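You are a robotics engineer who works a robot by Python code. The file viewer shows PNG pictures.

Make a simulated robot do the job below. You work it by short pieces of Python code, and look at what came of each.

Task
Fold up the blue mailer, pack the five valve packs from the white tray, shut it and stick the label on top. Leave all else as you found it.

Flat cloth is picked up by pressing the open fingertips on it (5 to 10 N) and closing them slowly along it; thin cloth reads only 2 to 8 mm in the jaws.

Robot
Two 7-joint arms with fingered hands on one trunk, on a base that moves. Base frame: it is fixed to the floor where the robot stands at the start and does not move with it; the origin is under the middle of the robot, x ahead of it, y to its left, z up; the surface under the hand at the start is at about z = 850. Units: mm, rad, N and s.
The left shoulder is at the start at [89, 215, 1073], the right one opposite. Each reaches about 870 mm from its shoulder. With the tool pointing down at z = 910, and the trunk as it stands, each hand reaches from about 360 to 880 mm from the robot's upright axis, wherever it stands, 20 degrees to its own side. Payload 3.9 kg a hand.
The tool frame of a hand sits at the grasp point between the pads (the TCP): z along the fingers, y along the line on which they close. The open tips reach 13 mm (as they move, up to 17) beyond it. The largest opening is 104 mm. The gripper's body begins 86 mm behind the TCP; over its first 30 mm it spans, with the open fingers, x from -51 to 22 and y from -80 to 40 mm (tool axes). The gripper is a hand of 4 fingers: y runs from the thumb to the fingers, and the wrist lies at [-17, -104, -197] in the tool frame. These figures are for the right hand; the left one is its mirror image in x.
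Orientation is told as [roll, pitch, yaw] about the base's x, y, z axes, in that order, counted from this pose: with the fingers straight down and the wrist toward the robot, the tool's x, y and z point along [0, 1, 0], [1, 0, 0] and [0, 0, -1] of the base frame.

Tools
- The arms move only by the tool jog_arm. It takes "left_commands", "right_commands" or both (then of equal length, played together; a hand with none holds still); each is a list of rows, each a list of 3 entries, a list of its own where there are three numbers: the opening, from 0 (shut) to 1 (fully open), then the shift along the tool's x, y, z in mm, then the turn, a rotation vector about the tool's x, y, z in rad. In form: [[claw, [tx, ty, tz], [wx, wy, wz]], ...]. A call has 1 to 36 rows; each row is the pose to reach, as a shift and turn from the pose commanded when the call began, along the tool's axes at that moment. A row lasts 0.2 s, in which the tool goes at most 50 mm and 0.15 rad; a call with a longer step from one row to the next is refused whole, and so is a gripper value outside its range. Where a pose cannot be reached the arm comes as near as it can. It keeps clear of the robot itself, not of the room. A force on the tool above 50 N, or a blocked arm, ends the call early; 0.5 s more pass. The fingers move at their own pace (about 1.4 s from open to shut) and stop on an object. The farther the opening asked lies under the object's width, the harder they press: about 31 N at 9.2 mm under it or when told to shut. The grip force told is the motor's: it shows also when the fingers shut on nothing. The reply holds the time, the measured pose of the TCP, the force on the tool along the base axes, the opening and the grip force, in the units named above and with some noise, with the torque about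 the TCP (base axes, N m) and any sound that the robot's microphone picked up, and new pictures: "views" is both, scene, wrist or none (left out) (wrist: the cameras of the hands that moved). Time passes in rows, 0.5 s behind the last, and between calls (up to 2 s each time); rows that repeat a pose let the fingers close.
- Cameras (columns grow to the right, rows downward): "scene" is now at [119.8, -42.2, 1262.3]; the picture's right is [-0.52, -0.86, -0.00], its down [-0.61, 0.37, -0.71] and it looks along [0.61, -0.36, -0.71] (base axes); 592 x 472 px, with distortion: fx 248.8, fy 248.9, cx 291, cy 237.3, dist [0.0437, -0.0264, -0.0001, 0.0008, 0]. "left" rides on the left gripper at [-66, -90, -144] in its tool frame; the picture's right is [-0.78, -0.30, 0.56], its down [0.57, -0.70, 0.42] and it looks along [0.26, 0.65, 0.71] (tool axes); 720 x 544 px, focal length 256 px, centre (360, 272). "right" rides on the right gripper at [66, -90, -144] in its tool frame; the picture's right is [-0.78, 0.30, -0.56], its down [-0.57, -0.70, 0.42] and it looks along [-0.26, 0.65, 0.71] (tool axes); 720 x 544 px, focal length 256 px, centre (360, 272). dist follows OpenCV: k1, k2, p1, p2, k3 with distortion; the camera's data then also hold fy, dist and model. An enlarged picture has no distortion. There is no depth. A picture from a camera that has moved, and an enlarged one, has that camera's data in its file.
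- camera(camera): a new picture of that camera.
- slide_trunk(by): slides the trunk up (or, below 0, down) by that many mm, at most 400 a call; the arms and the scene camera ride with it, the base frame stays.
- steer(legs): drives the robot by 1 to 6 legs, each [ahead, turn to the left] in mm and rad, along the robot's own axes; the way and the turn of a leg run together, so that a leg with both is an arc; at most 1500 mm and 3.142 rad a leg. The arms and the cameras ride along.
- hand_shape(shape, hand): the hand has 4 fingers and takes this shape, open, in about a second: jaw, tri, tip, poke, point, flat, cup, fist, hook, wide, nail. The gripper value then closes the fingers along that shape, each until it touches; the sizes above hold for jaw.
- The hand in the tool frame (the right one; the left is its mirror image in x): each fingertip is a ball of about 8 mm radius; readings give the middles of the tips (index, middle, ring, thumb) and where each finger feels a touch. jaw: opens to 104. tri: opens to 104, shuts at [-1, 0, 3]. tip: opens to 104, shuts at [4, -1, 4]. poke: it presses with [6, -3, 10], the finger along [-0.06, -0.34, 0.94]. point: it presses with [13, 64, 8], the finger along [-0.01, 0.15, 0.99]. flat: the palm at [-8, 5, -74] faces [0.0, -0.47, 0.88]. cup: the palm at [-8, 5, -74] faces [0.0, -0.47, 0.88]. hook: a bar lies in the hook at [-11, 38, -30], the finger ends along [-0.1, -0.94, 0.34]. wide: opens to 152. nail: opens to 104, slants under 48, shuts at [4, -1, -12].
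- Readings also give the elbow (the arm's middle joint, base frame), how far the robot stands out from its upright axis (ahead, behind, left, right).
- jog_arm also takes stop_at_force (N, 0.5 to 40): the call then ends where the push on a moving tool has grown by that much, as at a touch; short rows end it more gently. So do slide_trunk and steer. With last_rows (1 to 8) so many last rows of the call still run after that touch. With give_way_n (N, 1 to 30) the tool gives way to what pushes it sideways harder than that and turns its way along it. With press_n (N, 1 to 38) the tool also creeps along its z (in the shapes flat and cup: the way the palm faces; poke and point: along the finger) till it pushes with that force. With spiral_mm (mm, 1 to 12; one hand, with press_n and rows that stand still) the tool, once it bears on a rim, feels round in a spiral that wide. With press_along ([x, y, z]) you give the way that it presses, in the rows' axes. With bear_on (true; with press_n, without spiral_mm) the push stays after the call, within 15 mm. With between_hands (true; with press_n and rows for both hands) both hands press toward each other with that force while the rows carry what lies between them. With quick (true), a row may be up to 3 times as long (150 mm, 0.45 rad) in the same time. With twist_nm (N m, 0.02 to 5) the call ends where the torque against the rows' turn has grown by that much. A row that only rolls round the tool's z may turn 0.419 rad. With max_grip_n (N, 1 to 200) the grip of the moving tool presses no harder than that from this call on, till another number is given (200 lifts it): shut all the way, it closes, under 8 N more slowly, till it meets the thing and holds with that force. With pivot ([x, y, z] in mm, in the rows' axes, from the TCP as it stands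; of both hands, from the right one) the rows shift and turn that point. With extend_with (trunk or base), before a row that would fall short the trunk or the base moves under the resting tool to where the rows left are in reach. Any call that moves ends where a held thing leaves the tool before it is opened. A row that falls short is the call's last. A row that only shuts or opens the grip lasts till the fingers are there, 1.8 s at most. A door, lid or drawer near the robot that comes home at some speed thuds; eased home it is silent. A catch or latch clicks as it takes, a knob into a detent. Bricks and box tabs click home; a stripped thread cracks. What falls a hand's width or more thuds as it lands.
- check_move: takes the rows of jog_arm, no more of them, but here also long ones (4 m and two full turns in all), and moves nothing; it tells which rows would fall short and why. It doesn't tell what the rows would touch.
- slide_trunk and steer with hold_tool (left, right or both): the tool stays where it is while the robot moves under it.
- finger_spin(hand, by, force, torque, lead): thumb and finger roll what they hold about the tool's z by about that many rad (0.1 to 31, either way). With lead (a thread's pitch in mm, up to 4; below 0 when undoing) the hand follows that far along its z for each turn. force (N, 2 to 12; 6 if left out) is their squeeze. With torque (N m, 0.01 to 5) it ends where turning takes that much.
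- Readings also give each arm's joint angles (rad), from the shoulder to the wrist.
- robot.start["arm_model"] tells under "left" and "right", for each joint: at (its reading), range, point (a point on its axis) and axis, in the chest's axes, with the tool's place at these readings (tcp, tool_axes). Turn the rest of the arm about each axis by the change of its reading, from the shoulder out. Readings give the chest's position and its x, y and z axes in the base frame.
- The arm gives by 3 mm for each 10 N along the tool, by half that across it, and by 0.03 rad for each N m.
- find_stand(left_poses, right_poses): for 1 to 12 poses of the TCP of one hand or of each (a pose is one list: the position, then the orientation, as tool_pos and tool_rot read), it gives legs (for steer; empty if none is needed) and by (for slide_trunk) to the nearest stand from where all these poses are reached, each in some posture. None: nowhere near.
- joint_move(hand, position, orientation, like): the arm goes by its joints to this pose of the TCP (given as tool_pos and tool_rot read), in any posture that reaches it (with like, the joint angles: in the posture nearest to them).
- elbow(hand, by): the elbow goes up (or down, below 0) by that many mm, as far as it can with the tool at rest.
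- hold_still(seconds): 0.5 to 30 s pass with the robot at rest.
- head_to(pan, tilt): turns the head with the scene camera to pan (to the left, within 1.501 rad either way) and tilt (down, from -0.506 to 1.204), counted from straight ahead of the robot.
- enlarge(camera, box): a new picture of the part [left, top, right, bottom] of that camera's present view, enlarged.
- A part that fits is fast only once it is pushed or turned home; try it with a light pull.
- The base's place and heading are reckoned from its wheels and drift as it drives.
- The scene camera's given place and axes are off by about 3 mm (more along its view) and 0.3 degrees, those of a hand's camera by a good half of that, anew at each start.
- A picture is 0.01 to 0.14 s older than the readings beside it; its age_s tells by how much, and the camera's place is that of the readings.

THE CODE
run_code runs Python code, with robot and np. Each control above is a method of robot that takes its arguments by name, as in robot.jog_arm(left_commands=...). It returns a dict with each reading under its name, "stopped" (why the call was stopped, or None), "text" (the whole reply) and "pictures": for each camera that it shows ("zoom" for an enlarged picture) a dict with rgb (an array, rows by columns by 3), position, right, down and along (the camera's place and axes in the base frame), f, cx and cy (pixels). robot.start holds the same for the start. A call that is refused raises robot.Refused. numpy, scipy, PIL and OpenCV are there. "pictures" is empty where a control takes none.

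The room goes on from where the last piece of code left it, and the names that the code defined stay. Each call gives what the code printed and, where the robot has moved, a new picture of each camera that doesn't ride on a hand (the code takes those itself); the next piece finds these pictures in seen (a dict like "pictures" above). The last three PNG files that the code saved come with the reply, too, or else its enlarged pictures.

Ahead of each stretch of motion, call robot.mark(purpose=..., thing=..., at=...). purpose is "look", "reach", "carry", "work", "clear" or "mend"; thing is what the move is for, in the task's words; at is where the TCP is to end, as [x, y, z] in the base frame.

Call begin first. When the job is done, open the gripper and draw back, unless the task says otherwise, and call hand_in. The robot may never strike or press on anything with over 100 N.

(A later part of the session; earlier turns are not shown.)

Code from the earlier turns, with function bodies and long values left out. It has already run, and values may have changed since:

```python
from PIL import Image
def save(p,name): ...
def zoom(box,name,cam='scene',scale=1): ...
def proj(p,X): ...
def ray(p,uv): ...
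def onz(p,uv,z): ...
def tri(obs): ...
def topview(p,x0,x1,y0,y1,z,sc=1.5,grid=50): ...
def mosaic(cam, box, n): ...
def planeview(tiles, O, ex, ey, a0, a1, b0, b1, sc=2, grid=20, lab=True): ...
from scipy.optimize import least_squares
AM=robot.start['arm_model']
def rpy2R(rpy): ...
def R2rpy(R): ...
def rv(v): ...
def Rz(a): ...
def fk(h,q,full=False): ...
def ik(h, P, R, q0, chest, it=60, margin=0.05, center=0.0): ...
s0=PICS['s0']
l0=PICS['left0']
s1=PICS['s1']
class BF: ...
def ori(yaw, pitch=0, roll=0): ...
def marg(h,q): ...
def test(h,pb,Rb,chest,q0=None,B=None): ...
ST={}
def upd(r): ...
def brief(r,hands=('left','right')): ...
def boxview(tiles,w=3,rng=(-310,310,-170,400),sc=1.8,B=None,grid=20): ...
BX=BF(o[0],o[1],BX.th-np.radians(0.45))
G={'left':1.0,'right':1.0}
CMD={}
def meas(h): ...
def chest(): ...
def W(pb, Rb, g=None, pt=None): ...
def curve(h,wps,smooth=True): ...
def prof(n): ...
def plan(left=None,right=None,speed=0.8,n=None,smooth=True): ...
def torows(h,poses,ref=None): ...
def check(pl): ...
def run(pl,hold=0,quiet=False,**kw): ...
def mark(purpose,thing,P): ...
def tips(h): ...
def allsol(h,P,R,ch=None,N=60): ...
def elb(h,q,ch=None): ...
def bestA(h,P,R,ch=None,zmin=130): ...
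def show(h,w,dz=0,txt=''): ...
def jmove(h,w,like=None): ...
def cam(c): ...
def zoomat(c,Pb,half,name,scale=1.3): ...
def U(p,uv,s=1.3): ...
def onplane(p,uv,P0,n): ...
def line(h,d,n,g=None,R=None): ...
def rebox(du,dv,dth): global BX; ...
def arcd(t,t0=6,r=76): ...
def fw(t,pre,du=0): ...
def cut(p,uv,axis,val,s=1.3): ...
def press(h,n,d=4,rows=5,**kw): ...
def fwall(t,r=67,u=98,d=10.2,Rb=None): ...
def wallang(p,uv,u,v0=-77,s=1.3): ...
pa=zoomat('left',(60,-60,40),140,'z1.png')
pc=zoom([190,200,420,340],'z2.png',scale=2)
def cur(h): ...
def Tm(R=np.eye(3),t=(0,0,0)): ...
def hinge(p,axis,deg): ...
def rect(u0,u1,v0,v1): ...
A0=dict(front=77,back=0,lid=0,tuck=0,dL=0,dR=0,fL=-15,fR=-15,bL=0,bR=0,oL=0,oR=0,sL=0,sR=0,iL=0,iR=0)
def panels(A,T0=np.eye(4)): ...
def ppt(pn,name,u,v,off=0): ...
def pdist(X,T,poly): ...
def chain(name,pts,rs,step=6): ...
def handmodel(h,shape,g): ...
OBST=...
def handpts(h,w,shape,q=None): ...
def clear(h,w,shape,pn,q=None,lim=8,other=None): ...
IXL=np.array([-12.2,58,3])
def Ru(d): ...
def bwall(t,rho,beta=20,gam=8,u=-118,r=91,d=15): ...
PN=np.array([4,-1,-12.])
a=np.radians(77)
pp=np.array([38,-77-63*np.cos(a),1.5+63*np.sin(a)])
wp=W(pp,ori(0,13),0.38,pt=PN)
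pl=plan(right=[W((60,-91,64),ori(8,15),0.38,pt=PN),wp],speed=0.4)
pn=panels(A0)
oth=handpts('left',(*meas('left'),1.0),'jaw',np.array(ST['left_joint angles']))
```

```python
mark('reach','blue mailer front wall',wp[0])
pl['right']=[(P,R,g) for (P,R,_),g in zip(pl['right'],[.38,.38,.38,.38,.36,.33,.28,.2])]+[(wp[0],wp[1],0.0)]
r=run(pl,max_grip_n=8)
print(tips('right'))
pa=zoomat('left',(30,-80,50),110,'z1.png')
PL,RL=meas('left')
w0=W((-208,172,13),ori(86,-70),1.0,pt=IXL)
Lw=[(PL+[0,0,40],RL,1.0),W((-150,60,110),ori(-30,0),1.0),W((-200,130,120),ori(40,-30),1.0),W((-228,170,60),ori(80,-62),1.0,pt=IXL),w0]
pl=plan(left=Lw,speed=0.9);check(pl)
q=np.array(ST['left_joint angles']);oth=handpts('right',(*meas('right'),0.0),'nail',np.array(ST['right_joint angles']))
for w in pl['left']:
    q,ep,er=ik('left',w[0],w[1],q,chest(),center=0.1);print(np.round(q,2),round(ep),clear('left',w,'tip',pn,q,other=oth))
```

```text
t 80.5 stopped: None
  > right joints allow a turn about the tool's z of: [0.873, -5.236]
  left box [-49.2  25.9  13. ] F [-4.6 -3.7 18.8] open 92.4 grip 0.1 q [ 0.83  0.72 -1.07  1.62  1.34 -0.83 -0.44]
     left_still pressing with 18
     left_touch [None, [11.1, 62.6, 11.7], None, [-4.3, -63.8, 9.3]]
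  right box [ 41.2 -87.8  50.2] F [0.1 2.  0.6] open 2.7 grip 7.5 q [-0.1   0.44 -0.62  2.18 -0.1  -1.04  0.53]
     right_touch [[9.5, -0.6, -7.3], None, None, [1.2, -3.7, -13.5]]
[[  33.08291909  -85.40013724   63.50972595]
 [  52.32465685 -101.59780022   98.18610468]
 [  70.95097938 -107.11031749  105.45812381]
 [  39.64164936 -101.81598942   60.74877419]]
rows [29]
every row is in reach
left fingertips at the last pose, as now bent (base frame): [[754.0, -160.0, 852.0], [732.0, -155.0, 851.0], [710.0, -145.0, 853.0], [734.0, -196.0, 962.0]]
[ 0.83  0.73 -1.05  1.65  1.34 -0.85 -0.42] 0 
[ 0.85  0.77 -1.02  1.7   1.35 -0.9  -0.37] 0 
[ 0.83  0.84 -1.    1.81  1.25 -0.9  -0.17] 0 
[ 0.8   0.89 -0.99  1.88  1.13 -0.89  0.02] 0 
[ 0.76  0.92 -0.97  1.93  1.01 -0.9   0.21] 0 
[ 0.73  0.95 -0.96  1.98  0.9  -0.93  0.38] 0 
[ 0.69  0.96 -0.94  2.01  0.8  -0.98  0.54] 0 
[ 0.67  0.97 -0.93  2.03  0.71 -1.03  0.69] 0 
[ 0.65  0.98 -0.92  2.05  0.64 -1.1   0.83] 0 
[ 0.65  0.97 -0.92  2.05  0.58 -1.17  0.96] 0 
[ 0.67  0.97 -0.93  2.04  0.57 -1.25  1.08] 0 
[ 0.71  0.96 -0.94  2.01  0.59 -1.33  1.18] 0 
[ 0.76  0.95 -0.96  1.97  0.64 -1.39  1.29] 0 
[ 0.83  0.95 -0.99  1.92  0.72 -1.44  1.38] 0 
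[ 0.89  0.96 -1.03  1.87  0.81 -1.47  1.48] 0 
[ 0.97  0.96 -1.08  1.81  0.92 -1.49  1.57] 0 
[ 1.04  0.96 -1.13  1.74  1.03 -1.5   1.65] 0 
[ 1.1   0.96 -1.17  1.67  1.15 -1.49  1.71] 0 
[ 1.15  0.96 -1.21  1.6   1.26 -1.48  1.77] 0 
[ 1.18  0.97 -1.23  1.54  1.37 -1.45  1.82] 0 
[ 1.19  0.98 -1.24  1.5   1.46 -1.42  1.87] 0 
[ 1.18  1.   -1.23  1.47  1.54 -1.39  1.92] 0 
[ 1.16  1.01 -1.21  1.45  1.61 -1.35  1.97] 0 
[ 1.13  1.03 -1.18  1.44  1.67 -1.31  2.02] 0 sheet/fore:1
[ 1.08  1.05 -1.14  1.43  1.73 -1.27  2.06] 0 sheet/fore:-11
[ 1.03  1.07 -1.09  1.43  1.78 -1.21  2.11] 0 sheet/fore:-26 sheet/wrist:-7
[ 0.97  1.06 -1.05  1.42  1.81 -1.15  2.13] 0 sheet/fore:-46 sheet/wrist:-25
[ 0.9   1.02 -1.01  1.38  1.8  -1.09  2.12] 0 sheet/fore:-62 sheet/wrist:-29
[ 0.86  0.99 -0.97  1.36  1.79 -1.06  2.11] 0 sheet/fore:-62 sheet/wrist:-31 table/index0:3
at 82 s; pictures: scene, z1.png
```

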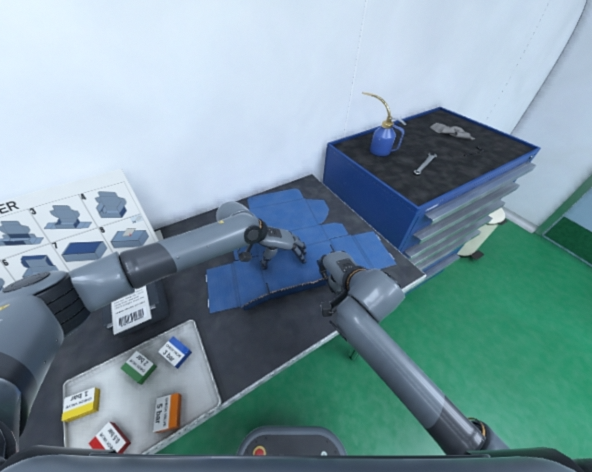

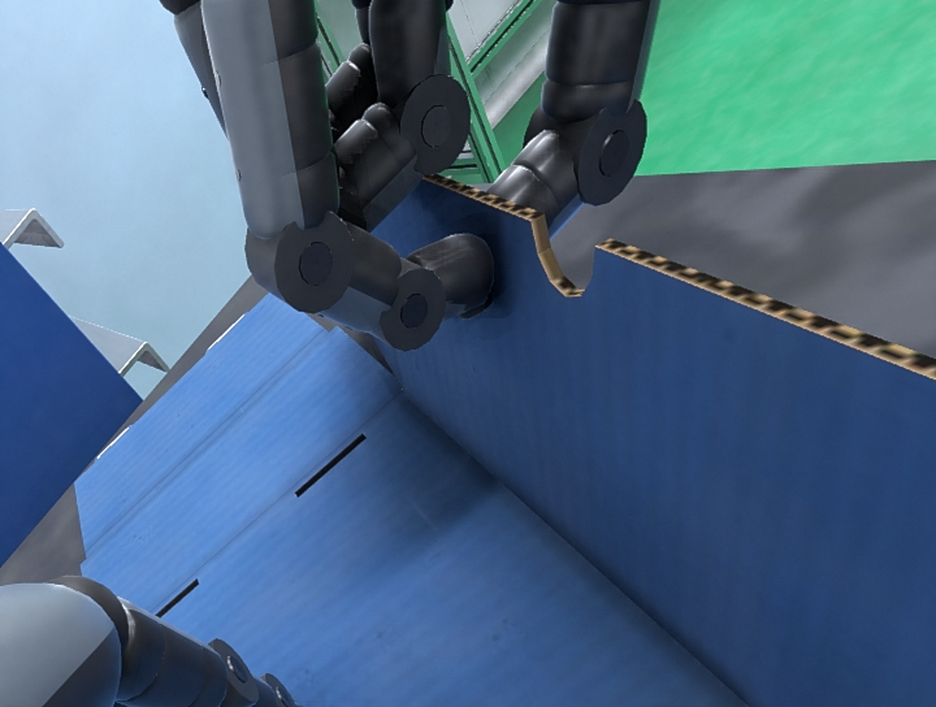

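```python
print('top right',tri([(s1,(342.5,125)),(s0,(86,89)),(l0,(237,186))]))
print('bottom right',tri([(s1,(334,236)),(s0,(149,221)),(l0,(380,333))]))
print('bottom left',onz(s1,(193,223),853))
print('label corners',[np.round(tri([(TS_,a),(TL_,b)])[0]) for TS_,a,TL_,b in [(s1,(270,249),l0,(308,499)),(s1,(304.5,253.5),l0,(360,472)),(s1,(281,220),l0,(295,398))]])
for w in pl['left'][-3:]:
    print(np.round(w[0]+w[1]@[17,-104,-197]),np.round(w[0]+w[1]@[-66,-90,-144]))
c=chest();print(np.round(c[0]+fk('left',q,True)[2]@c[1].T))
```

```text
top right (array([ 867.07594106,   24.08025826, 1107.62084371]), [2.1635015542870533, 5.085866482015082, 5.433095106210872])
bottom right (array([708.08213451,  15.26601028, 851.1282856 ]), [4.676074611033895, 4.386752204164787, 2.758706280411824])
bottom left [689.0298787  431.39395713 853.        ]
label corners [array([540., 149., 923.]), array([542.,  72., 921.]), array([656., 151., 923.])]
[ 766.  -33. 1132.] [ 830. -101. 1096.]
[ 763.  -29. 1100.] [ 830.  -96. 1067.]
[ 762.  -27. 1084.] [ 829.  -94. 1052.]
[[ 201.   67. 1258.]
 [ 247.  118. 1265.]
 [ 323.  152. 1240.]
 [ 511.  202. 1177.]
 [ 594.  129. 1151.]
 [ 762.  -28. 1084.]
 [ 754.  -57. 1038.]]
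at 82 s; pictures: none, as the robot has not moved
```

```python
OBST={'cabinet':((515,-1400,0),(960,-675,970)),'disp':((555,48,850),(680,175,922)),'tray':((305,-10,850),(530,270,884))}
e1=np.array([-16,416,0.]);e1/=np.linalg.norm(e1);e2=np.array([162,7,257.]);e2-=e1*(e2@e1);e2/=np.linalg.norm(e2)
TSH=Tm(np.array([e1,e2,np.cross(e1,e2)]).T,(703,8,851))
def handpts(h,w,shape,q=None):
    nm,p,r=handmodel(h,shape,w[2]);X=w[0]+p@w[1].T
    if q is not None:
        c=chest();_,_,pts,axs=fk(h,q,True);pts=c[0]+pts@c[1].T;a=c[1]@axs[4]
        foot=pts[4]+a*((pts[5]-pts[4])@a)
        ch=chain('fore',[pts[5],foot,pts[4],pts[3],pts[2]],[48,42,42,55,55])
        nm=nm+[a for a,_,_ in ch];X=np.vstack([X,[p for _,p,_ in ch]]);r=np.r_[r,[r for _,_,r in ch]]
    return nm,X,r
def clear(h,w,shape,pn,q=None,lim=8,other=None):
    nm,X,r=handpts(h,w,shape,q);Xb=BX.inv(X);res={}
    def add(k,d):
        for i in np.where(d<lim)[0]:
            key=(k,nm[i] if nm[i][:5] in('index','thumb','middl') else nm[i][:-1]);res[key]=min(res.get(key,99),d[i])
    for k,(T,poly) in pn.items(): add(k,pdist(Xb,T,poly)-r)
    on=(X[:,0]>322-0.044*X[:,1]-r)&(X[:,1]>-632-r);add('table',np.where(on,Xb[:,2]-r,99))
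    for k,(a,b) in OBST.items(): add(k,np.linalg.norm(X-np.clip(X,a,b),axis=1)-r-10)
    add('sheet',pdist(X,TSH,rect(0,425,0,305))-r-15)
    if other is not None: add('hand',(np.linalg.norm(X[:,None]-other[1][None],axis=2)-other[2][None]).min(1)-r-5)
    return ' '.join(f'{a}/{b}:{d:.0f}' for (a,b),d in sorted(res.items(),key=lambda t:t[1])[:7])
SH={'left':'jaw','right':'nail'}
def now(h): return handpts(h,(*meas(h),G[h]),SH[h],np.array(ST[h+'_joint angles']))
def sim(pl,pn,lim=8,every=1,shapes=None,q0=None):
    sh=dict(SH,**(shapes or {}))
    qs={h:np.array(ST[h+'_joint angles']) for h in('left','right')};qs.update(q0 or {})
    n=len(next(iter(pl.values())))
    for i in range(n):
        ws={};eps={}
        for h in qs:
            if h in pl: ws[h]=pl[h][i];qs[h],eps[h],er=ik(h,ws[h][0],ws[h][1],qs[h],chest(),center=0.1)
            else: ws[h]=(*meas(h),G[h])
        if i%every and i<n-1: continue
        for h in pl:
            o='left' if h=='right' else 'right'
            t=clear(h,ws[h],sh[h],pn(i) if callable(pn) else pn,qs[h],lim,handpts(o,ws[o],sh[o],qs[o]))
            if t or eps[h]>1 or i==n-1: print(i,h[0],t,('SHORT %.0f'%eps[h]) if eps[h]>1 else '',np.round(qs[h],2) if i==n-1 else '')
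w0=W((-206,172,13),Ru(6)@ori(86,-70),1.0,pt=IXL)
Lw=[(PL+[0,0,40],RL,1.0),W((-130,50,110),ori(-30,0),1.0),W((-180,120,120),ori(40,-30),1.0),W((-215,165,60),Ru(6)@ori(80,-62),1.0,pt=IXL),w0]
pl=plan(left=Lw,speed=0.9);sim(pl,pn,lim=25,shapes={'left':'tip'},every=2)
```

```text
0 l base/thumb0:12 base/index0:15 table/thumb0:15 oL/thumb0:16 table/index0:18  
28 l table/index0:3 table/index1:10 table/index2:21  [ 0.82  1.04 -0.99  1.49  1.7  -0.93  2.15]
at 82 s; pictures: none, as the robot has not moved
```

```python
mark('reach','blue mailer back wall',w0[0])
r=run(plan(left=[(PL+[0,0,35],RL,1.0)]),quiet=True)
r=upd(robot.hand_shape(shape='tip',hand='left'));SH['left']='tip';print(ST['left_fingertips'])
pl=plan(left=Lw[1:],speed=0.9)
r=run(pl)
print(tips('left'))
TS=mosaic('scene',[190,175,420,340],(2,2))
Image.fromarray(boxview(TS,3.3,(-310,310,-200,420),2,grid=20)).save('t2.png')
save(cam('left'),'z1.png')
```

```text
[[-12.2, 58.2, 2.6], [11.5, -2.7, -41.3], [29.7, -6.4, -51.4], [0.1, -59.6, 0.9]]
t 90.5 stopped: None
  > left joints allow a turn about the tool's z of: [2.618, -0.873]
  left box [-192.1  151.8   67.2] F [ 0.8 -0.2  0.1] open 90.5 grip 0.1 q [ 0.46  0.5  -0.17  1.46  1.04 -1.49  2.04]
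  right box [ 42.2 -86.6  50.8] F [-0.7  0.3  2.7] open 1.0 grip 7.7 q [-0.1   0.44 -0.62  2.18 -0.1  -1.04  0.53]
     right_touch [[10.4, -1.5, -8.1], None, None, [0.3, -5.5, -13.5]]
[[-208.69893424  170.48252791   13.17853025]
 [-234.74337497  142.21910186   85.19495793]
 [-242.29275319  122.83739373   89.12513332]
 [-170.88427128  144.86241524  122.47025497]]
at 94 s; pictures: scene, t2.png, z1.png
```

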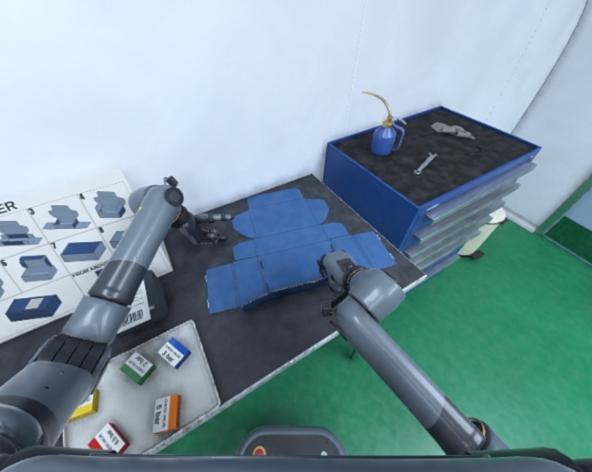

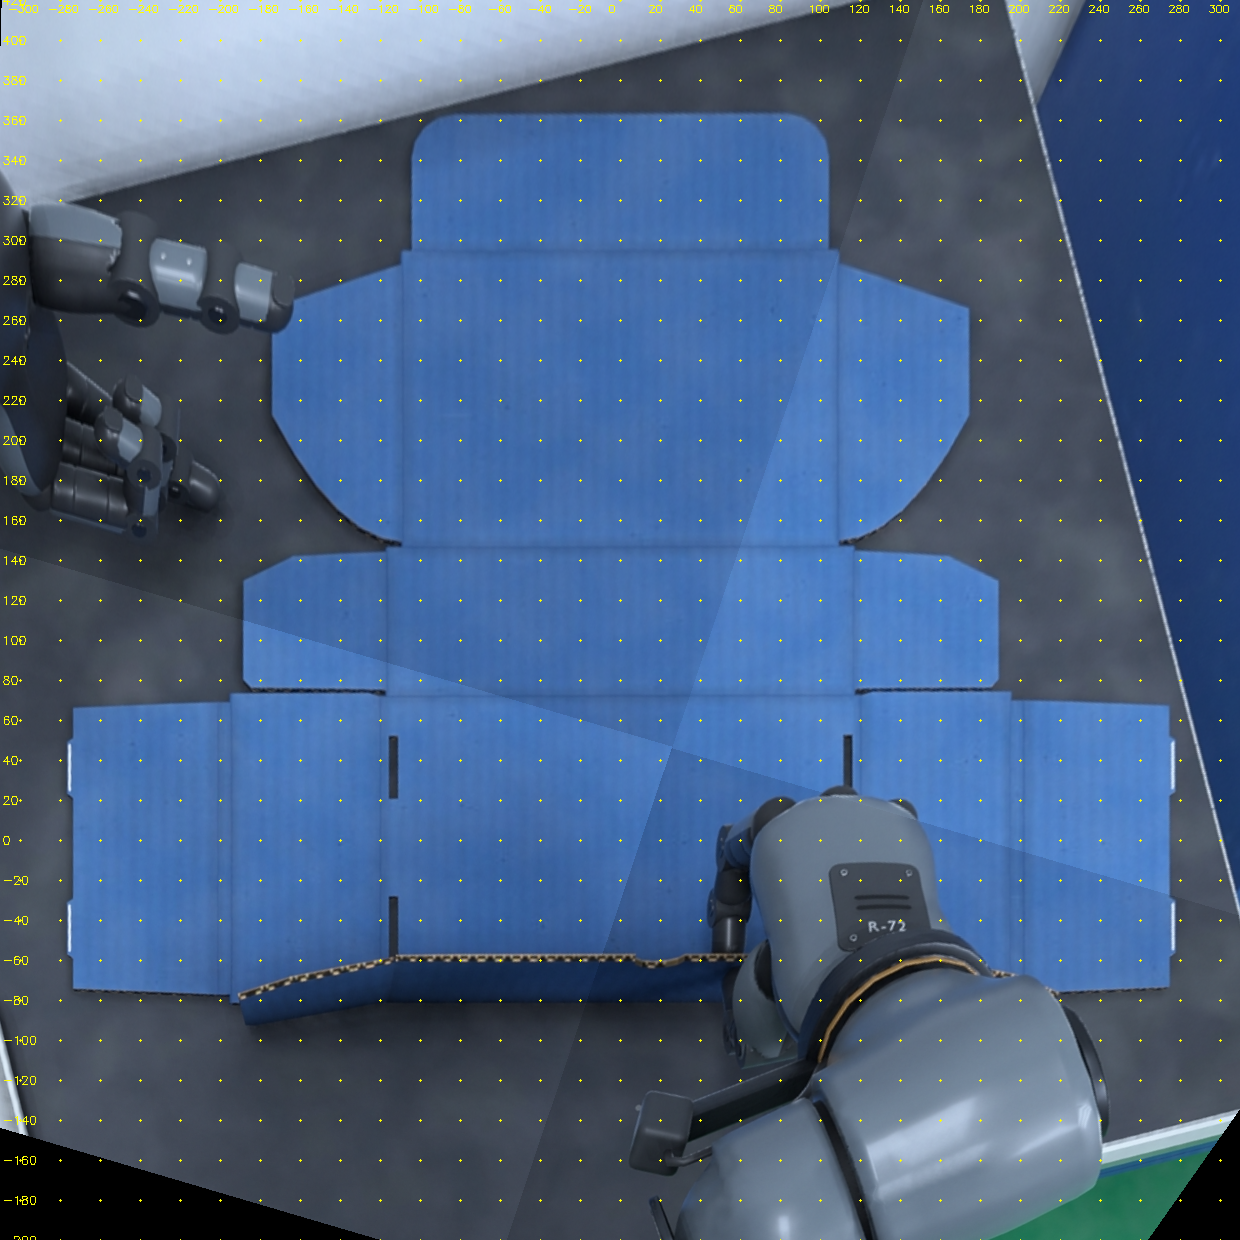

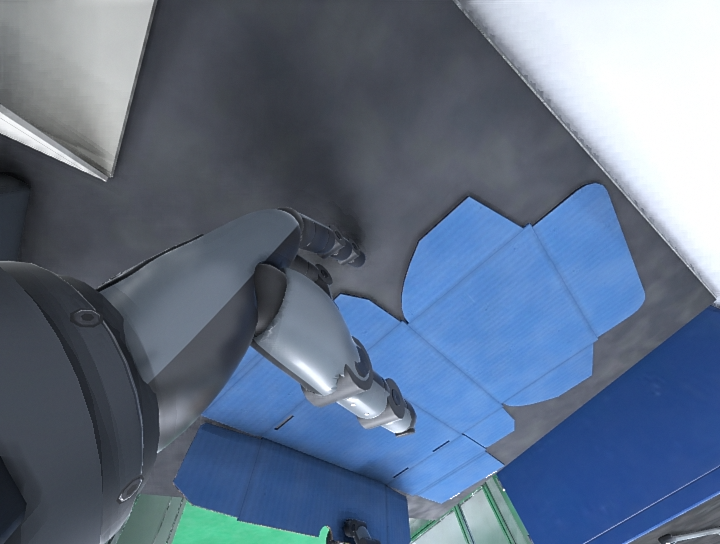

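```python
def rotabout(w,pb,axis,deg,g=None):
    Rr=BX.M@rv(np.array(axis,float)*np.radians(deg))@BX.M.T;c=BX.p(pb)
    return (c+Rr@(w[0]-c),Rr@w[1],w[2] if g is None else g)
Rpinch=(*meas('right'),0.0)
pl=plan(right=[rotabout(Rpinch,(0,374,0),(-1,0,0),a) for a in(5,10)],speed=0.35);check(pl)
mark('work','blue mailer (tilt it up by the front wall)',pl['right'][-1][0])
r=run(pl,max_grip_n=8)
pa=zoomat('left',(-100,170,25),160,'z1.png');pc=zoom([170,160,420,340],'z2.png',scale=2)
```

```text
rows [7]
every row is in reach
right fingertips at the last pose, as now bent (base frame): [[470.0, -350.0, 992.0], [458.0, -367.0, 1036.0], [450.0, -385.0, 1042.0], [454.0, -353.0, 991.0]]
t 98.3 stopped: None
  > right joints allow a turn about the tool's z of: [1.222, -4.189]
  left box [-192.2  152.    66.9] F [-0.   0.1  0. ] open 90.5 grip 0.0 q [ 0.46  0.5  -0.17  1.46  1.04 -1.49  2.04]
  right box [ 40.2 -69.8 127.7] F [-0.3  0.3 -0.5] open 0.0 grip 8.1 q [ 0.18  0.39 -0.55  2.25  0.15 -1.52  0.49]
     right_touch [[9.2, -1.7, -9.6], None, None, [-1.1, -3.8, -12.8]]
at 100 s; pictures: scene, z1.png, z2.png
```

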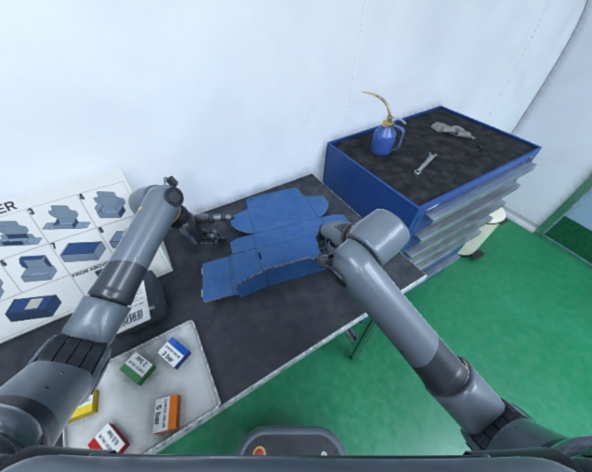

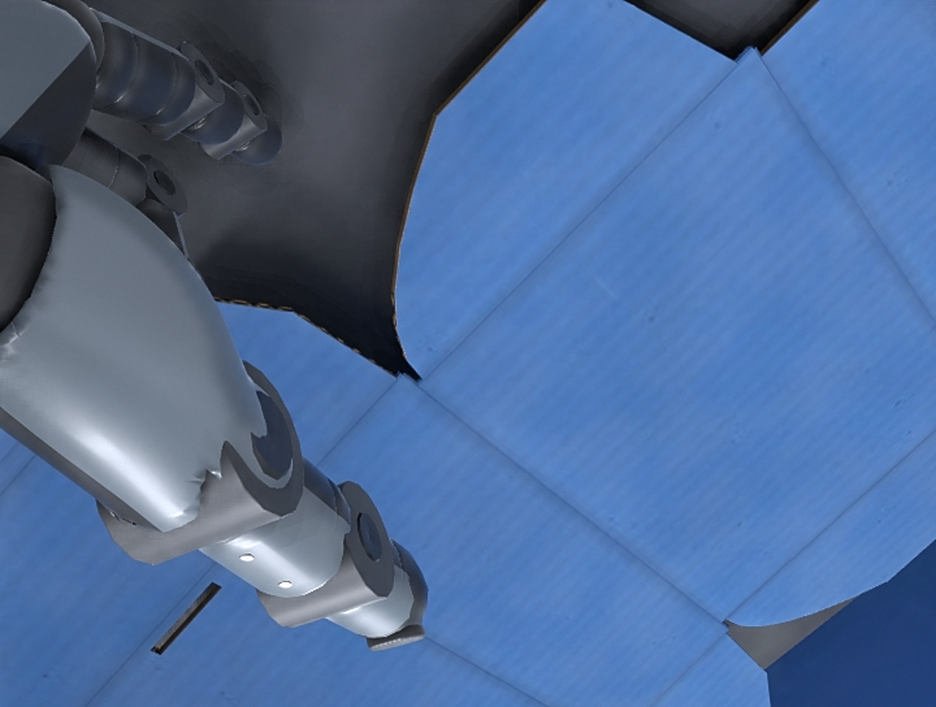

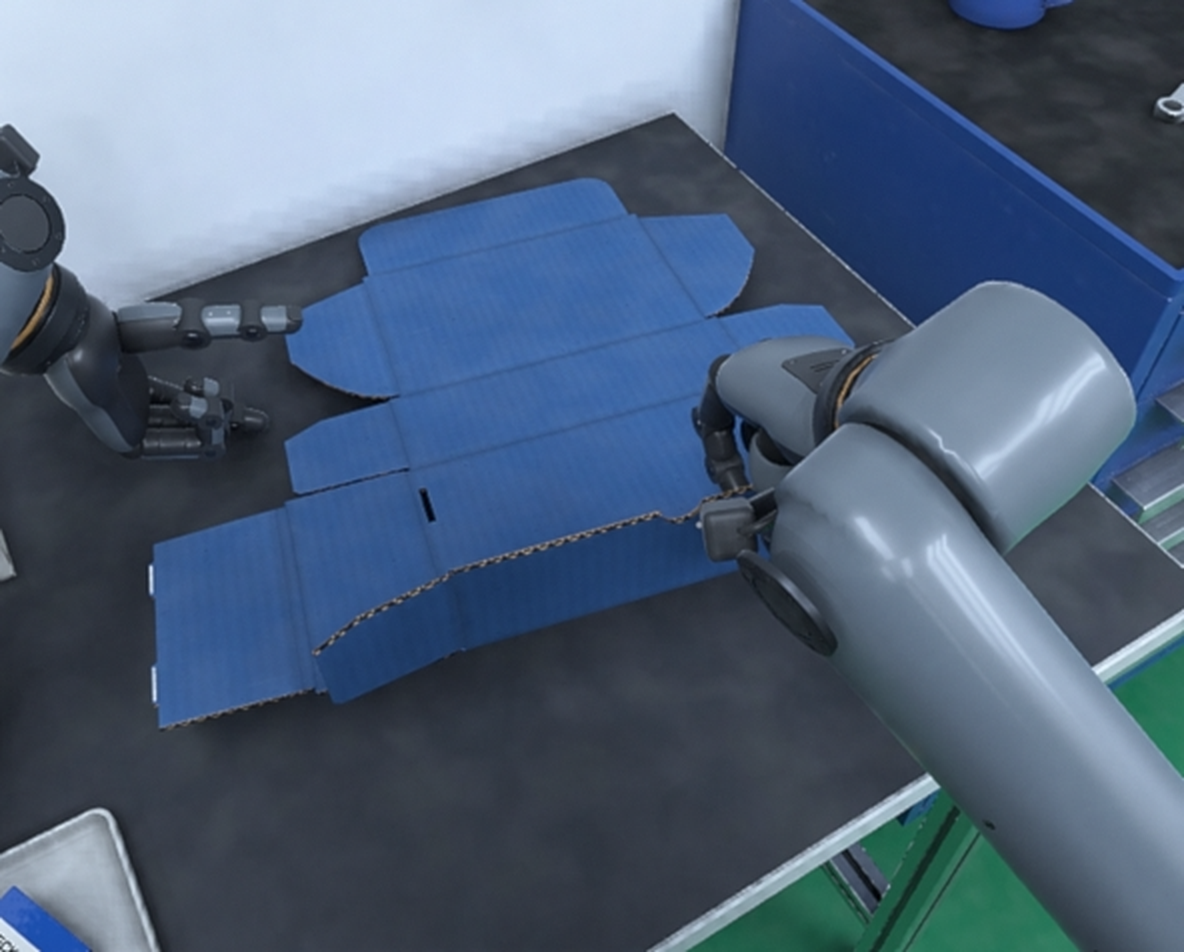

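```python
cor=[((-109,294.5),(-110.5,304)),((109.5,294.5),(110.5,304)),((-117,146.5),(-118.5,153)),((117,147),(118.5,153)),((-113.2,36.5),(-115,41)),((114,52.5),(115,56.7)),((-273.5,66),(-278,71.5)),((-273.5,-74.5),(-278,-71.5)),((274.5,67),(278,71.5)),((274.5,-74),(278,-71.5)),((175,266),(176,274))]
p0=TS[0]
def fixp(p,x):
    C=np.array([p['right'],p['down'],p['along']]).T;C2=C@rv(x[3:]);q=dict(p)
    q['position']=p['position']+C@x[:3];q['right'],q['down'],q['along']=C2.T;return q
uv=proj(p0,[BX.p([*a,3.3]) for a,b in cor]);Xt=np.array([BX.p([*b,3.3]) for a,b in cor])
sol=least_squares(lambda x:np.r_[(proj(fixp(p0,x),Xt)-uv).ravel()*750/p0['f'],x[:3]/5*0.7,x[3:]/0.006*0.7],np.zeros(6));XS=sol.x
print(np.round(XS[:3],1),np.round(np.degrees(XS[3:]),2),np.round(sol.fun[:22],1))
_zoom=zoom
def zoom(box,name,cam='scene',scale=1):
    p=_zoom(box,name,cam,scale);return fixp(p,XS) if cam=='scene' else p
_mos=mosaic
def mosaic(cam,box,n): return [fixp(p,XS) if cam=='scene' else p for p in _mos(cam,box,n)]
pc=fixp(pc,XS)
def T2(a,b): 
    X,res=tri([a,b]);return np.round(BX.inv(X),1),np.round(res[0],1)
print('lid corner',T2(U(pa,(421,379)),U(pc,(392,398),2)),'ear corner',T2(U(pa,(297,311)),U(pc,(315,422),2)),'dust corner',T2(U(pa,(436,116)),U(pc,(292,362),2)))
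```

```text
[ 0.2 -2.7 -8.5] [ 0.1  -0.14  0.09] [ 0.3 -0.2 -0.4 -0.3  0.5 -0.1  0.2  0.1  0.1  0.1 -0.1  0.3 -0.1 -0.1
 -0.3  0.   0.2  0.   0.4 -0.1 -0.9  0.2]
lid corner (array([-116.1,  153.7,   31.6]), np.float64(3.2)) ear corner (array([-168.9,  145.8,   32.1]), np.float64(3.0)) dust corner (array([-178.5,  215.4,   20.9]), np.float64(0.8))
at 100 s; pictures: none, as the robot has not moved
```

```python
def rotT(pb,axis,deg,t=(0,0,0)):
    R=rv(np.array(axis,float)*np.radians(deg));p=np.array(pb,float);return Tm(R,p-R@p+np.array(t))
pn=panels(A0,rotT((0,374,0),(-1,0,0),7.6,(-3,-4,0)))
print(ppt(pn,'lid',-110.5,156,1.5),ppt(pn,'bL',-165,148.5,1.5))
for rho,beta in((0,20),(-5,20),(-5,25)):
  w1=W((-121,166,12),Ru(rho)@ori(86,-(90-beta)),1.0,pt=IXL)
  pl=plan(left=[W((-170,168,11.5),Ru(rho)@ori(86,-(90-beta)),1.0,pt=IXL),w1],speed=0.35)
  print(rho,beta);sim(pl,pn,lim=6)
```

```text
[-113.5        154.3117814   31.8055397] [-168.          146.87766484   32.79746262]
0 20
0 l table/index0:3  
1 l table/index0:2  
2 l table/index0:2  
3 l table/index0:2  
4 l table/index0:2  
5 l dL/index0:1 dL/index1:1 table/index0:2 bL/middle1:5 bL/middle2:5  
6 l dL/index1:-3 dL/index0:-2 table/index0:2 bL/middle1:5 bL/middle2:5  
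7 l dL/index1:-5 dL/index0:-2 table/index0:2 dL/index2:3 bL/middle1:5 bL/middle2:5  [ 0.68  0.57 -0.51  1.33  1.25 -1.33  2.23]
-5 20
0 l table/index0:3  
1 l table/index0:3  
2 l table/index0:2  
3 l table/index0:2  
4 l table/index0:2  
5 l table/index0:2  
6 l dL/index0:1 dL/index1:1 table/index0:2  
7 l dL/index1:-3 dL/index0:-2 table/index0:2 dL/index2:6  
8 l dL/index1:-5 dL/index0:-2 table/index0:2 dL/index2:2  [ 0.78  0.61 -0.61  1.22  1.41 -1.34  2.23]
-5 25
0 l table/index0:3  
1 l table/index0:3  
2 l table/index0:2  
3 l table/index0:2  
4 l table/index0:2  
5 l table/index0:2  
6 l table/index0:2  
7 l dL/index0:-1 dL/index1:-1 table/index0:2  
8 l dL/index1:-5 dL/index0:-4 table/index0:2 dL/index2:5  
9 l dL/index1:-7 dL/index0:-4 dL/index2:2 table/index0:2  [ 0.83  0.61 -0.68  1.21  1.38 -1.35  2.29]
at 100 s; pictures: none, as the robot has not moved
```

```python
Rb=Ru(-2)@ori(86,-70)
w1=W((-121,167,12.5),Rb,1.0,pt=IXL)
mark('reach','blue mailer back wall',w1[0])
r=run(plan(left=[W((-170,169,12),Rb,1.0,pt=IXL),w1],speed=0.35))
mark('carry','blue mailer (front back down on the table)',Rpinch[0])
wd=(Rpinch[0]+BX.M@np.array([0,-3,1.0]),Rpinch[1],0.0)
r=run(plan(right=[rotabout(Rpinch,(0,374,0),(-1,0,0),5),wd],speed=0.35),max_grip_n=8)
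print(tips('left')[0])
pa=zoomat('left',(-100,170,25),160,'z1.png');pc=zoom([170,160,420,340],'z2.png',scale=2)
```

```text
t 102.0 stopped: None
  > left joints allow a turn about the tool's z of: [1.571, -0.524]
  left box [-100.9  158.6   70.6] F [ 0.5 -0.9 -1.1] open 90.5 grip 0.1 q [ 0.67  0.36 -0.26  1.24  1.02 -1.51  2.15]
     left_touch [[-17.7, 47.9, -15.2], None, None, None]
  right box [ 41.7 -70.4 127.2] F [ 0.1  0.4 -0.4] open 0.0 grip 8.4 q [ 0.18  0.39 -0.55  2.25  0.15 -1.52  0.49]
     right_touch [[9.5, -1.8, -7.5], None, None, [-1.3, -5.5, -9.2]]
t 104.1 stopped: None
  > right joints allow a turn about the tool's z of: [1.047, -5.236]
  left box [-101.1  158.4   70.4] F [ 0.2 -0.3  0.5] open 89.9 grip 0.1 q [ 0.67  0.36 -0.26  1.24  1.02 -1.51  2.15]
     left_touch [[-14.3, 42.9, -4.0], None, None, None]
  right box [ 41.9 -89.6  53. ] F [ 0.2  0.6 -0.5] open 0.1 grip 7.8 q [-0.11  0.44 -0.62  2.2  -0.09 -1.05  0.52]
     right_touch [[11.0, -1.7, -6.3], None, None, [1.2, -5.6, -13.0]]
[-111.04019498  168.92487813   20.95725485]
at 106 s; pictures: scene, z1.png, z2.png
```

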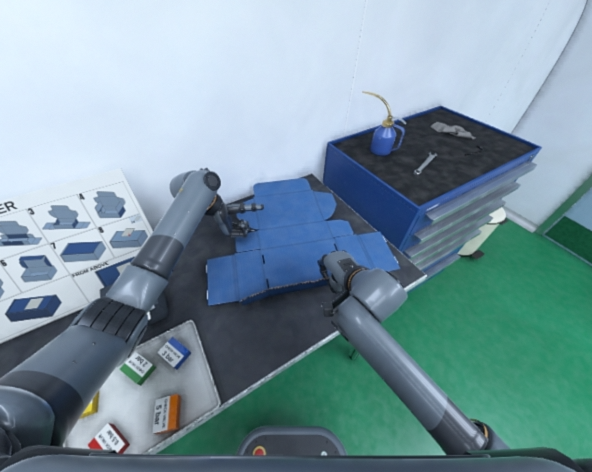

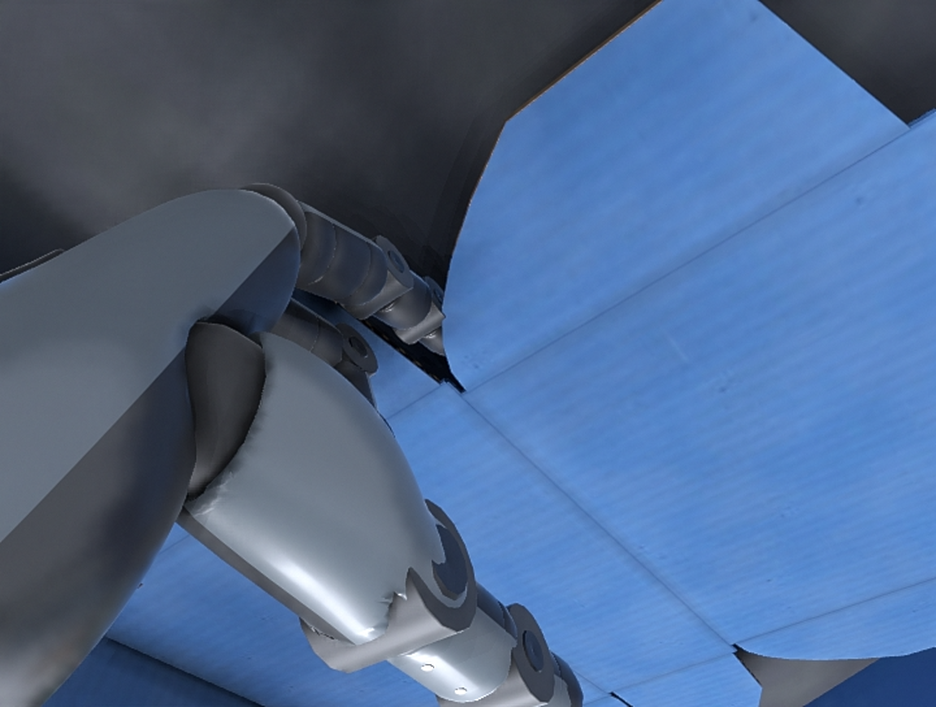

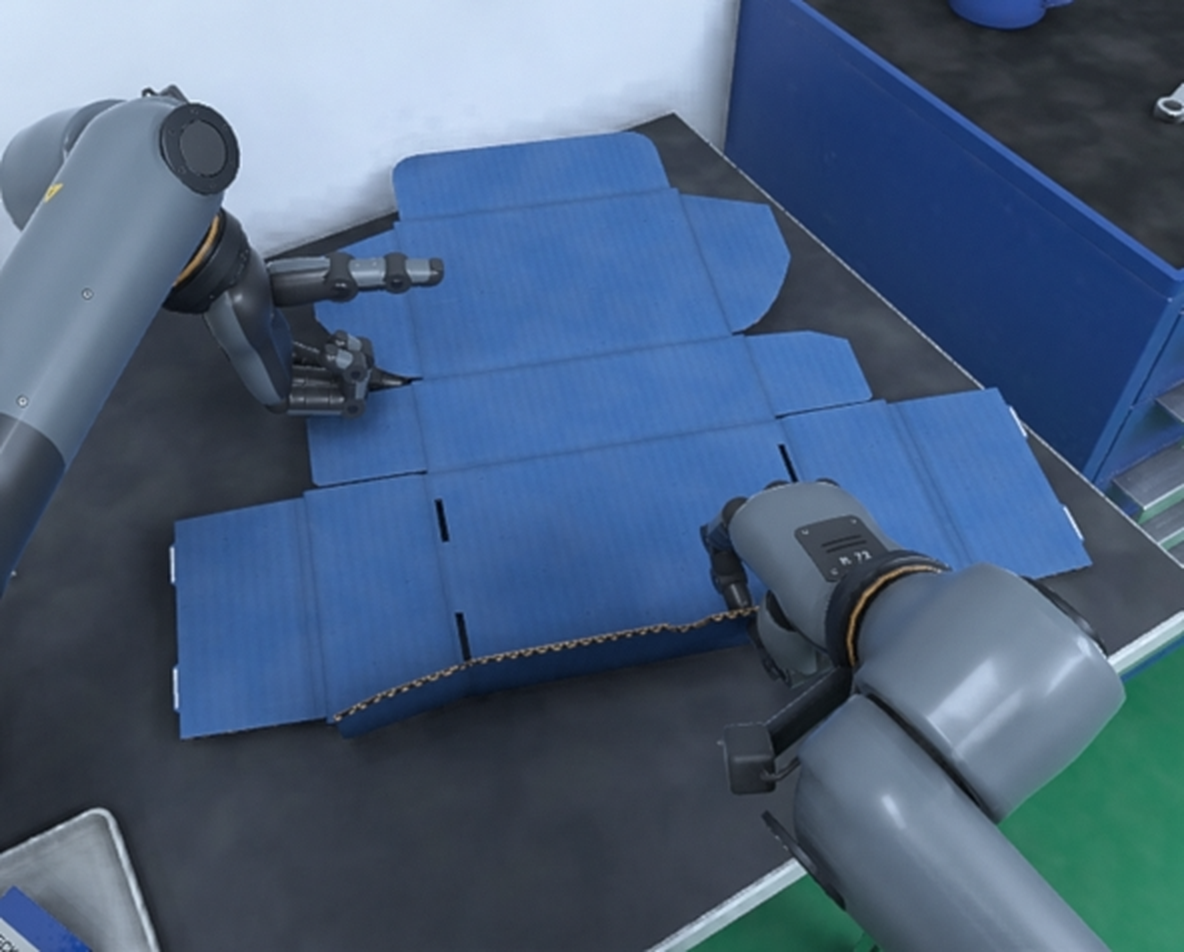

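```python
print(ST['left_fingertips'],ST['left_opening'])
def fitpose(obs,A,free=('du','dv','dth','rx','ry','dw'),angles=(),verbose=True):
    # obs: list of (pic,uv,panel,(u,v),off)
    def build(x):
        d=dict(zip(free,x));AA=dict(A)
        for k,a in zip(angles,x[len(free):]):AA[k]=a
        R=Rz(np.radians(d.get('dth',0)))@rv(np.radians([d.get('rx',0),d.get('ry',0),0]))
        return panels(AA,Tm(R,[d.get('du',0),d.get('dv',0),d.get('dw',0)]))
    def f(x):
        pn=build(x);o=[]
        for p,uv,nm,pt,off in obs:
            X=BX.p(ppt(pn,nm,*pt,off));d=(X-p['position'])@p['along']
            o+=list((proj(p,X)[0]-uv)*d/p['f'])
        return o
    s=least_squares(f,np.r_[np.zeros(len(free)),[A[k] for k in angles]])
    res=dict(zip(list(free)+list(angles),np.round(s.x,2)))
    if verbose: print({k:float(v) for k,v in res.items()},'res',np.round(s.fun,1))
    return res,build(s.x)
def ob(p,s,lst): return [(p,np.array(uv)/s,nm,pt,off) for uv,nm,pt,off in lst]
obs=ob(pc,2,[((175,522),'iL',(-278,71.5),1.5),((180,737),'iL',(-278,-71.5),1.5),((997,388),'iR',(278,71.5),1.5),((1092,563),'iR',(278,-71.5),1.5),((438,499),'base',(-115,56.7),1.5),((780,445),'base',(115,56.7),1.5),((748,336),'back',(118.5,153),1.5),((677,188),'lid',(110.5,304),1.5),((393,223),'lid',(-110.5,304),1.5),((468,662),'front',(-118.5,-153),0)])+ob(pa,1.3,[((465,391),'lid',(-110.5,156),1.5),((505,122),'dL',(-176,219),1.5),((736,645),'lid',(110.5,156),1.5)])
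res,pn=fitpose(obs,A0,angles=('back','front'))
```

```text
[[-11.1, 49.9, 6.4], [10.8, -3.3, -45.9], [30.2, -6.6, -53.7], [0.1, -59.6, 0.9]] 89.9
{'du': 5.52, 'dv': 0.4, 'dth': -3.77, 'rx': 3.97, 'ry': 1.27, 'dw': 13.3, 'back': 2.47, 'front': 76.88} res [ 0.   0.3  0.   0.3 -0.7  1.3  1.2  0.7  0.6  0.1  0.8 -1.3 -3.3 -2.
 -0.3 -0.2  1.3  0.2  0.3 -0.   0.6 -0.   0.3 -0.1 -1.2  0.3]
at 106 s; pictures: none, as the robot has not moved
```

```python
rebox(5.5,0.4,-3.8)
PR,RR=meas('right')
wh=W((12,-10,36),ori(90,1),1.0)
Rw=[(PR+[0,0,2],RR,0.25),(PR+[0,0,40],RR,0.45),W((30,-40,112),ori(45,4),0.9),W((14,-12,85),ori(85,1),1.0),wh]
pl=plan(right=Rw,speed=0.8)
pn=panels(dict(A0,back=2),Tm(rv(np.radians([4,1.2,0])),(0,0,11)))
sim(pl,pn,lim=8);check(pl)
```

```text
BX [ 540.74031765 -335.67064949  850.        ] -15.9
0 r front/thumb0:-4 front/index0:4 front/middle0:6  
1 r front/thumb0:1 front/middle0:7  
2 r front/thumb0:6  
18 r   [ 0.82  0.67 -0.88  1.52  1.61 -1.23 -1.05]
rows [19]
every row is in reach
right fingertips at the last pose, as now bent (base frame): [[522.0, -340.0, 899.0], [538.0, -351.0, 945.0], [556.0, -360.0, 951.0], [524.0, -357.0, 898.0]]
at 108 s; pictures: scene
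```

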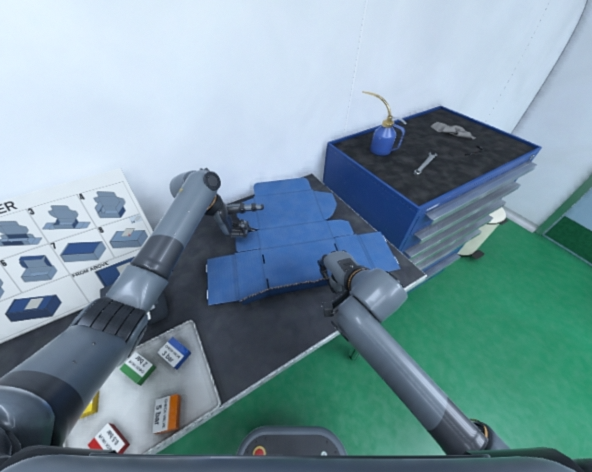

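```python
mark('reach','blue mailer (hold its base down)',BX.p([12,-10,13]))
pl['right']=[(PR,RR,0.22)]+[(P,R,max(g,0.25)) for P,R,g in pl['right']]
r=run(pl,max_grip_n=200,quiet=True)
print(ST['right_fingertips'],tips('right')[[0,3]])
pa=zoomat('right',(-60,60,10),190,'z1.png');pc=zoom([170,160,420,340],'z2.png',scale=2)
```

```text
[[12.2, 58.2, 3.0], [-11.0, -4.0, -46.2], [-30.4, -7.2, -53.7], [-0.2, -60.3, 1.4]] [[-45.77327521 -22.57572141  33.51921088]
 [ 72.81782014 -11.04467085  32.19370061]]
at 115 s; pictures: scene, z1.png, z2.png
```

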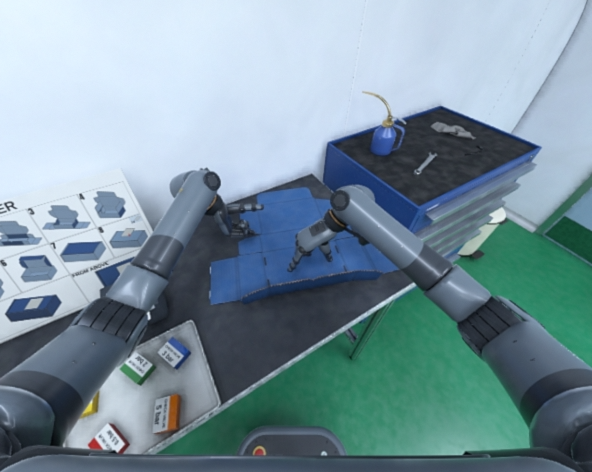

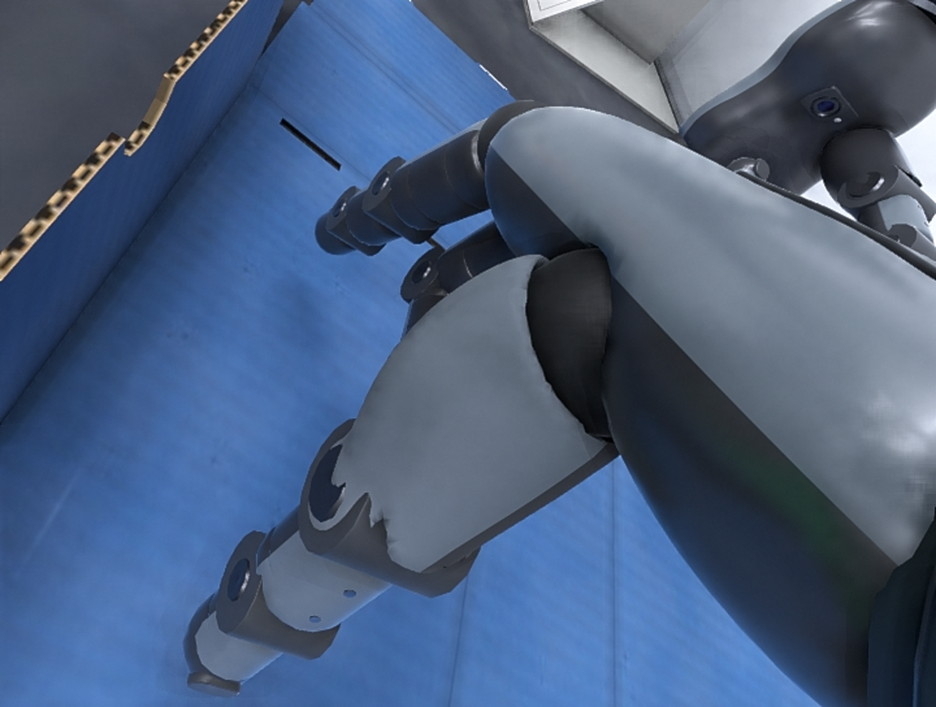

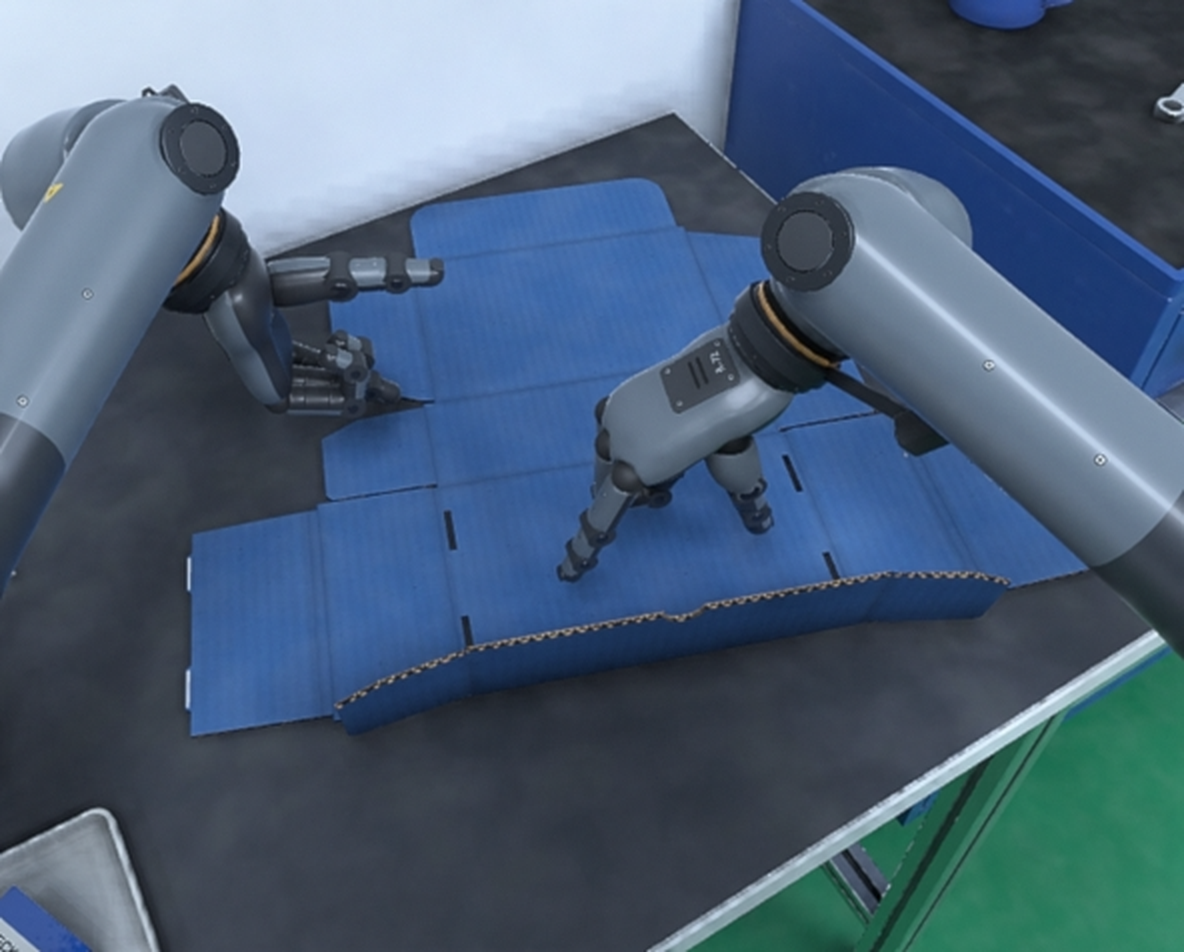

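```python
obs=ob(pc,2,[((192,533),'iL',(-278,71.5),1.5),((191,735),'iL',(-278,-71.5),1.5),((448,511),'base',(-115,56.7),1.5),((453,549),'base',(-115,25),1.5),((786,454),'base',(115,56.7),1.5),((800,491),'base',(115,25),1.5),((683,227),'lid',(110.5,304),1.5),((433,402),'lid',(-110.5,156),1.5),((468,650),'front',(-118.5,-153),0),((884,574),'front',(118.5,-153),0)])+ob(pa,1.3,[((283,121),'base',(-115,-56.7),1.5),((339,168),'base',(-115,-25),1.5),((118,136),'front',(10.5,-153),0)])
res,pn=fitpose(obs,A0,free=('du','dv','dth'),angles=('front',))
rebox(res['du'],res['dv'],res['dth'])
print(BX.p([278,72,0]),BX.p([278,-72,0]),BX.p([176,274,0]),BX.p([100,374,0]),BX.inv(chest()[0]))
```

```text
{'du': 3.46, 'dv': 2.51, 'dth': -1.01, 'front': 78.9} res [-0.   0.4 -0.5  0.5 -0.7 -0.4  0.4  0.4 -1.3  0.8 -0.5  0.3 -0.2 -0.9
  1.3 -2.1 -1.  -0.2  4.6 -0.5 -0.2 -0.4  0.6 -0.6  1.5 -1.3]
BX [ 542.20638944 -339.68591206  850.        ] -16.91
[ 530.23168004 -626.60856076  850.        ] [ 392.45783218 -584.72339817  850.        ] [ 753.16642902 -587.77432715  850.        ] [ 870.94877029 -544.14727035  850.        ] [-151.32908268 -539.76109737  407.5       ]
at 115 s; pictures: none, as the robot has not moved
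```

```python
A0['front']=78
RGL=np.array([35,60,0.5])
def bw3(t,rho,beta=12,gam=0,u=-100,r=108,d=20):
    a=np.radians(t)
    return W((u,77+r*np.cos(a)+d*np.sin(a),1.5+r*np.sin(a)-d*np.cos(a)),Ru(rho)@ori(90-gam,-(90-beta)),1.0,pt=RGL)
pn=panels(A0,rotT((0,374,0),(-1,0,0),13))
w=W((-100,188,17),Ru(-6)@ori(90,-78),1.0,pt=RGL);b=bestA('left',w[0],w[1]);print(b,clear('left',w,'jaw',pn,b[1]))
for t,rho in [(17,0),(30,12),(50,30),(70,46),(90,60),(110,68),(125,72),(143,72)]:
    w=bw3(t,rho);A=dict(A0,back=t)
    b=bestA('left',w[0],w[1])
    print(t,rho,None if b is None else (round(b[0],2),np.round(b[1],2),np.round(b[2])),clear('left',w,'jaw',panels(A),None if b is None else b[1],lim=12))
```

```text
Traceback (most recent call last):
  File "code57", line 8, in <module>
    w=W((-100,188,17),Ru(-6)@ori(90,-78),1.0,pt=RGL);b=bestA('left',w[0],w[1]);print(b,clear('left',w,'jaw',pn,b[1]))
                                                                                                               ~^^^
TypeError: 'NoneType' object is not subscriptable
at 115 s; pictures: none, as the robot has not moved
```

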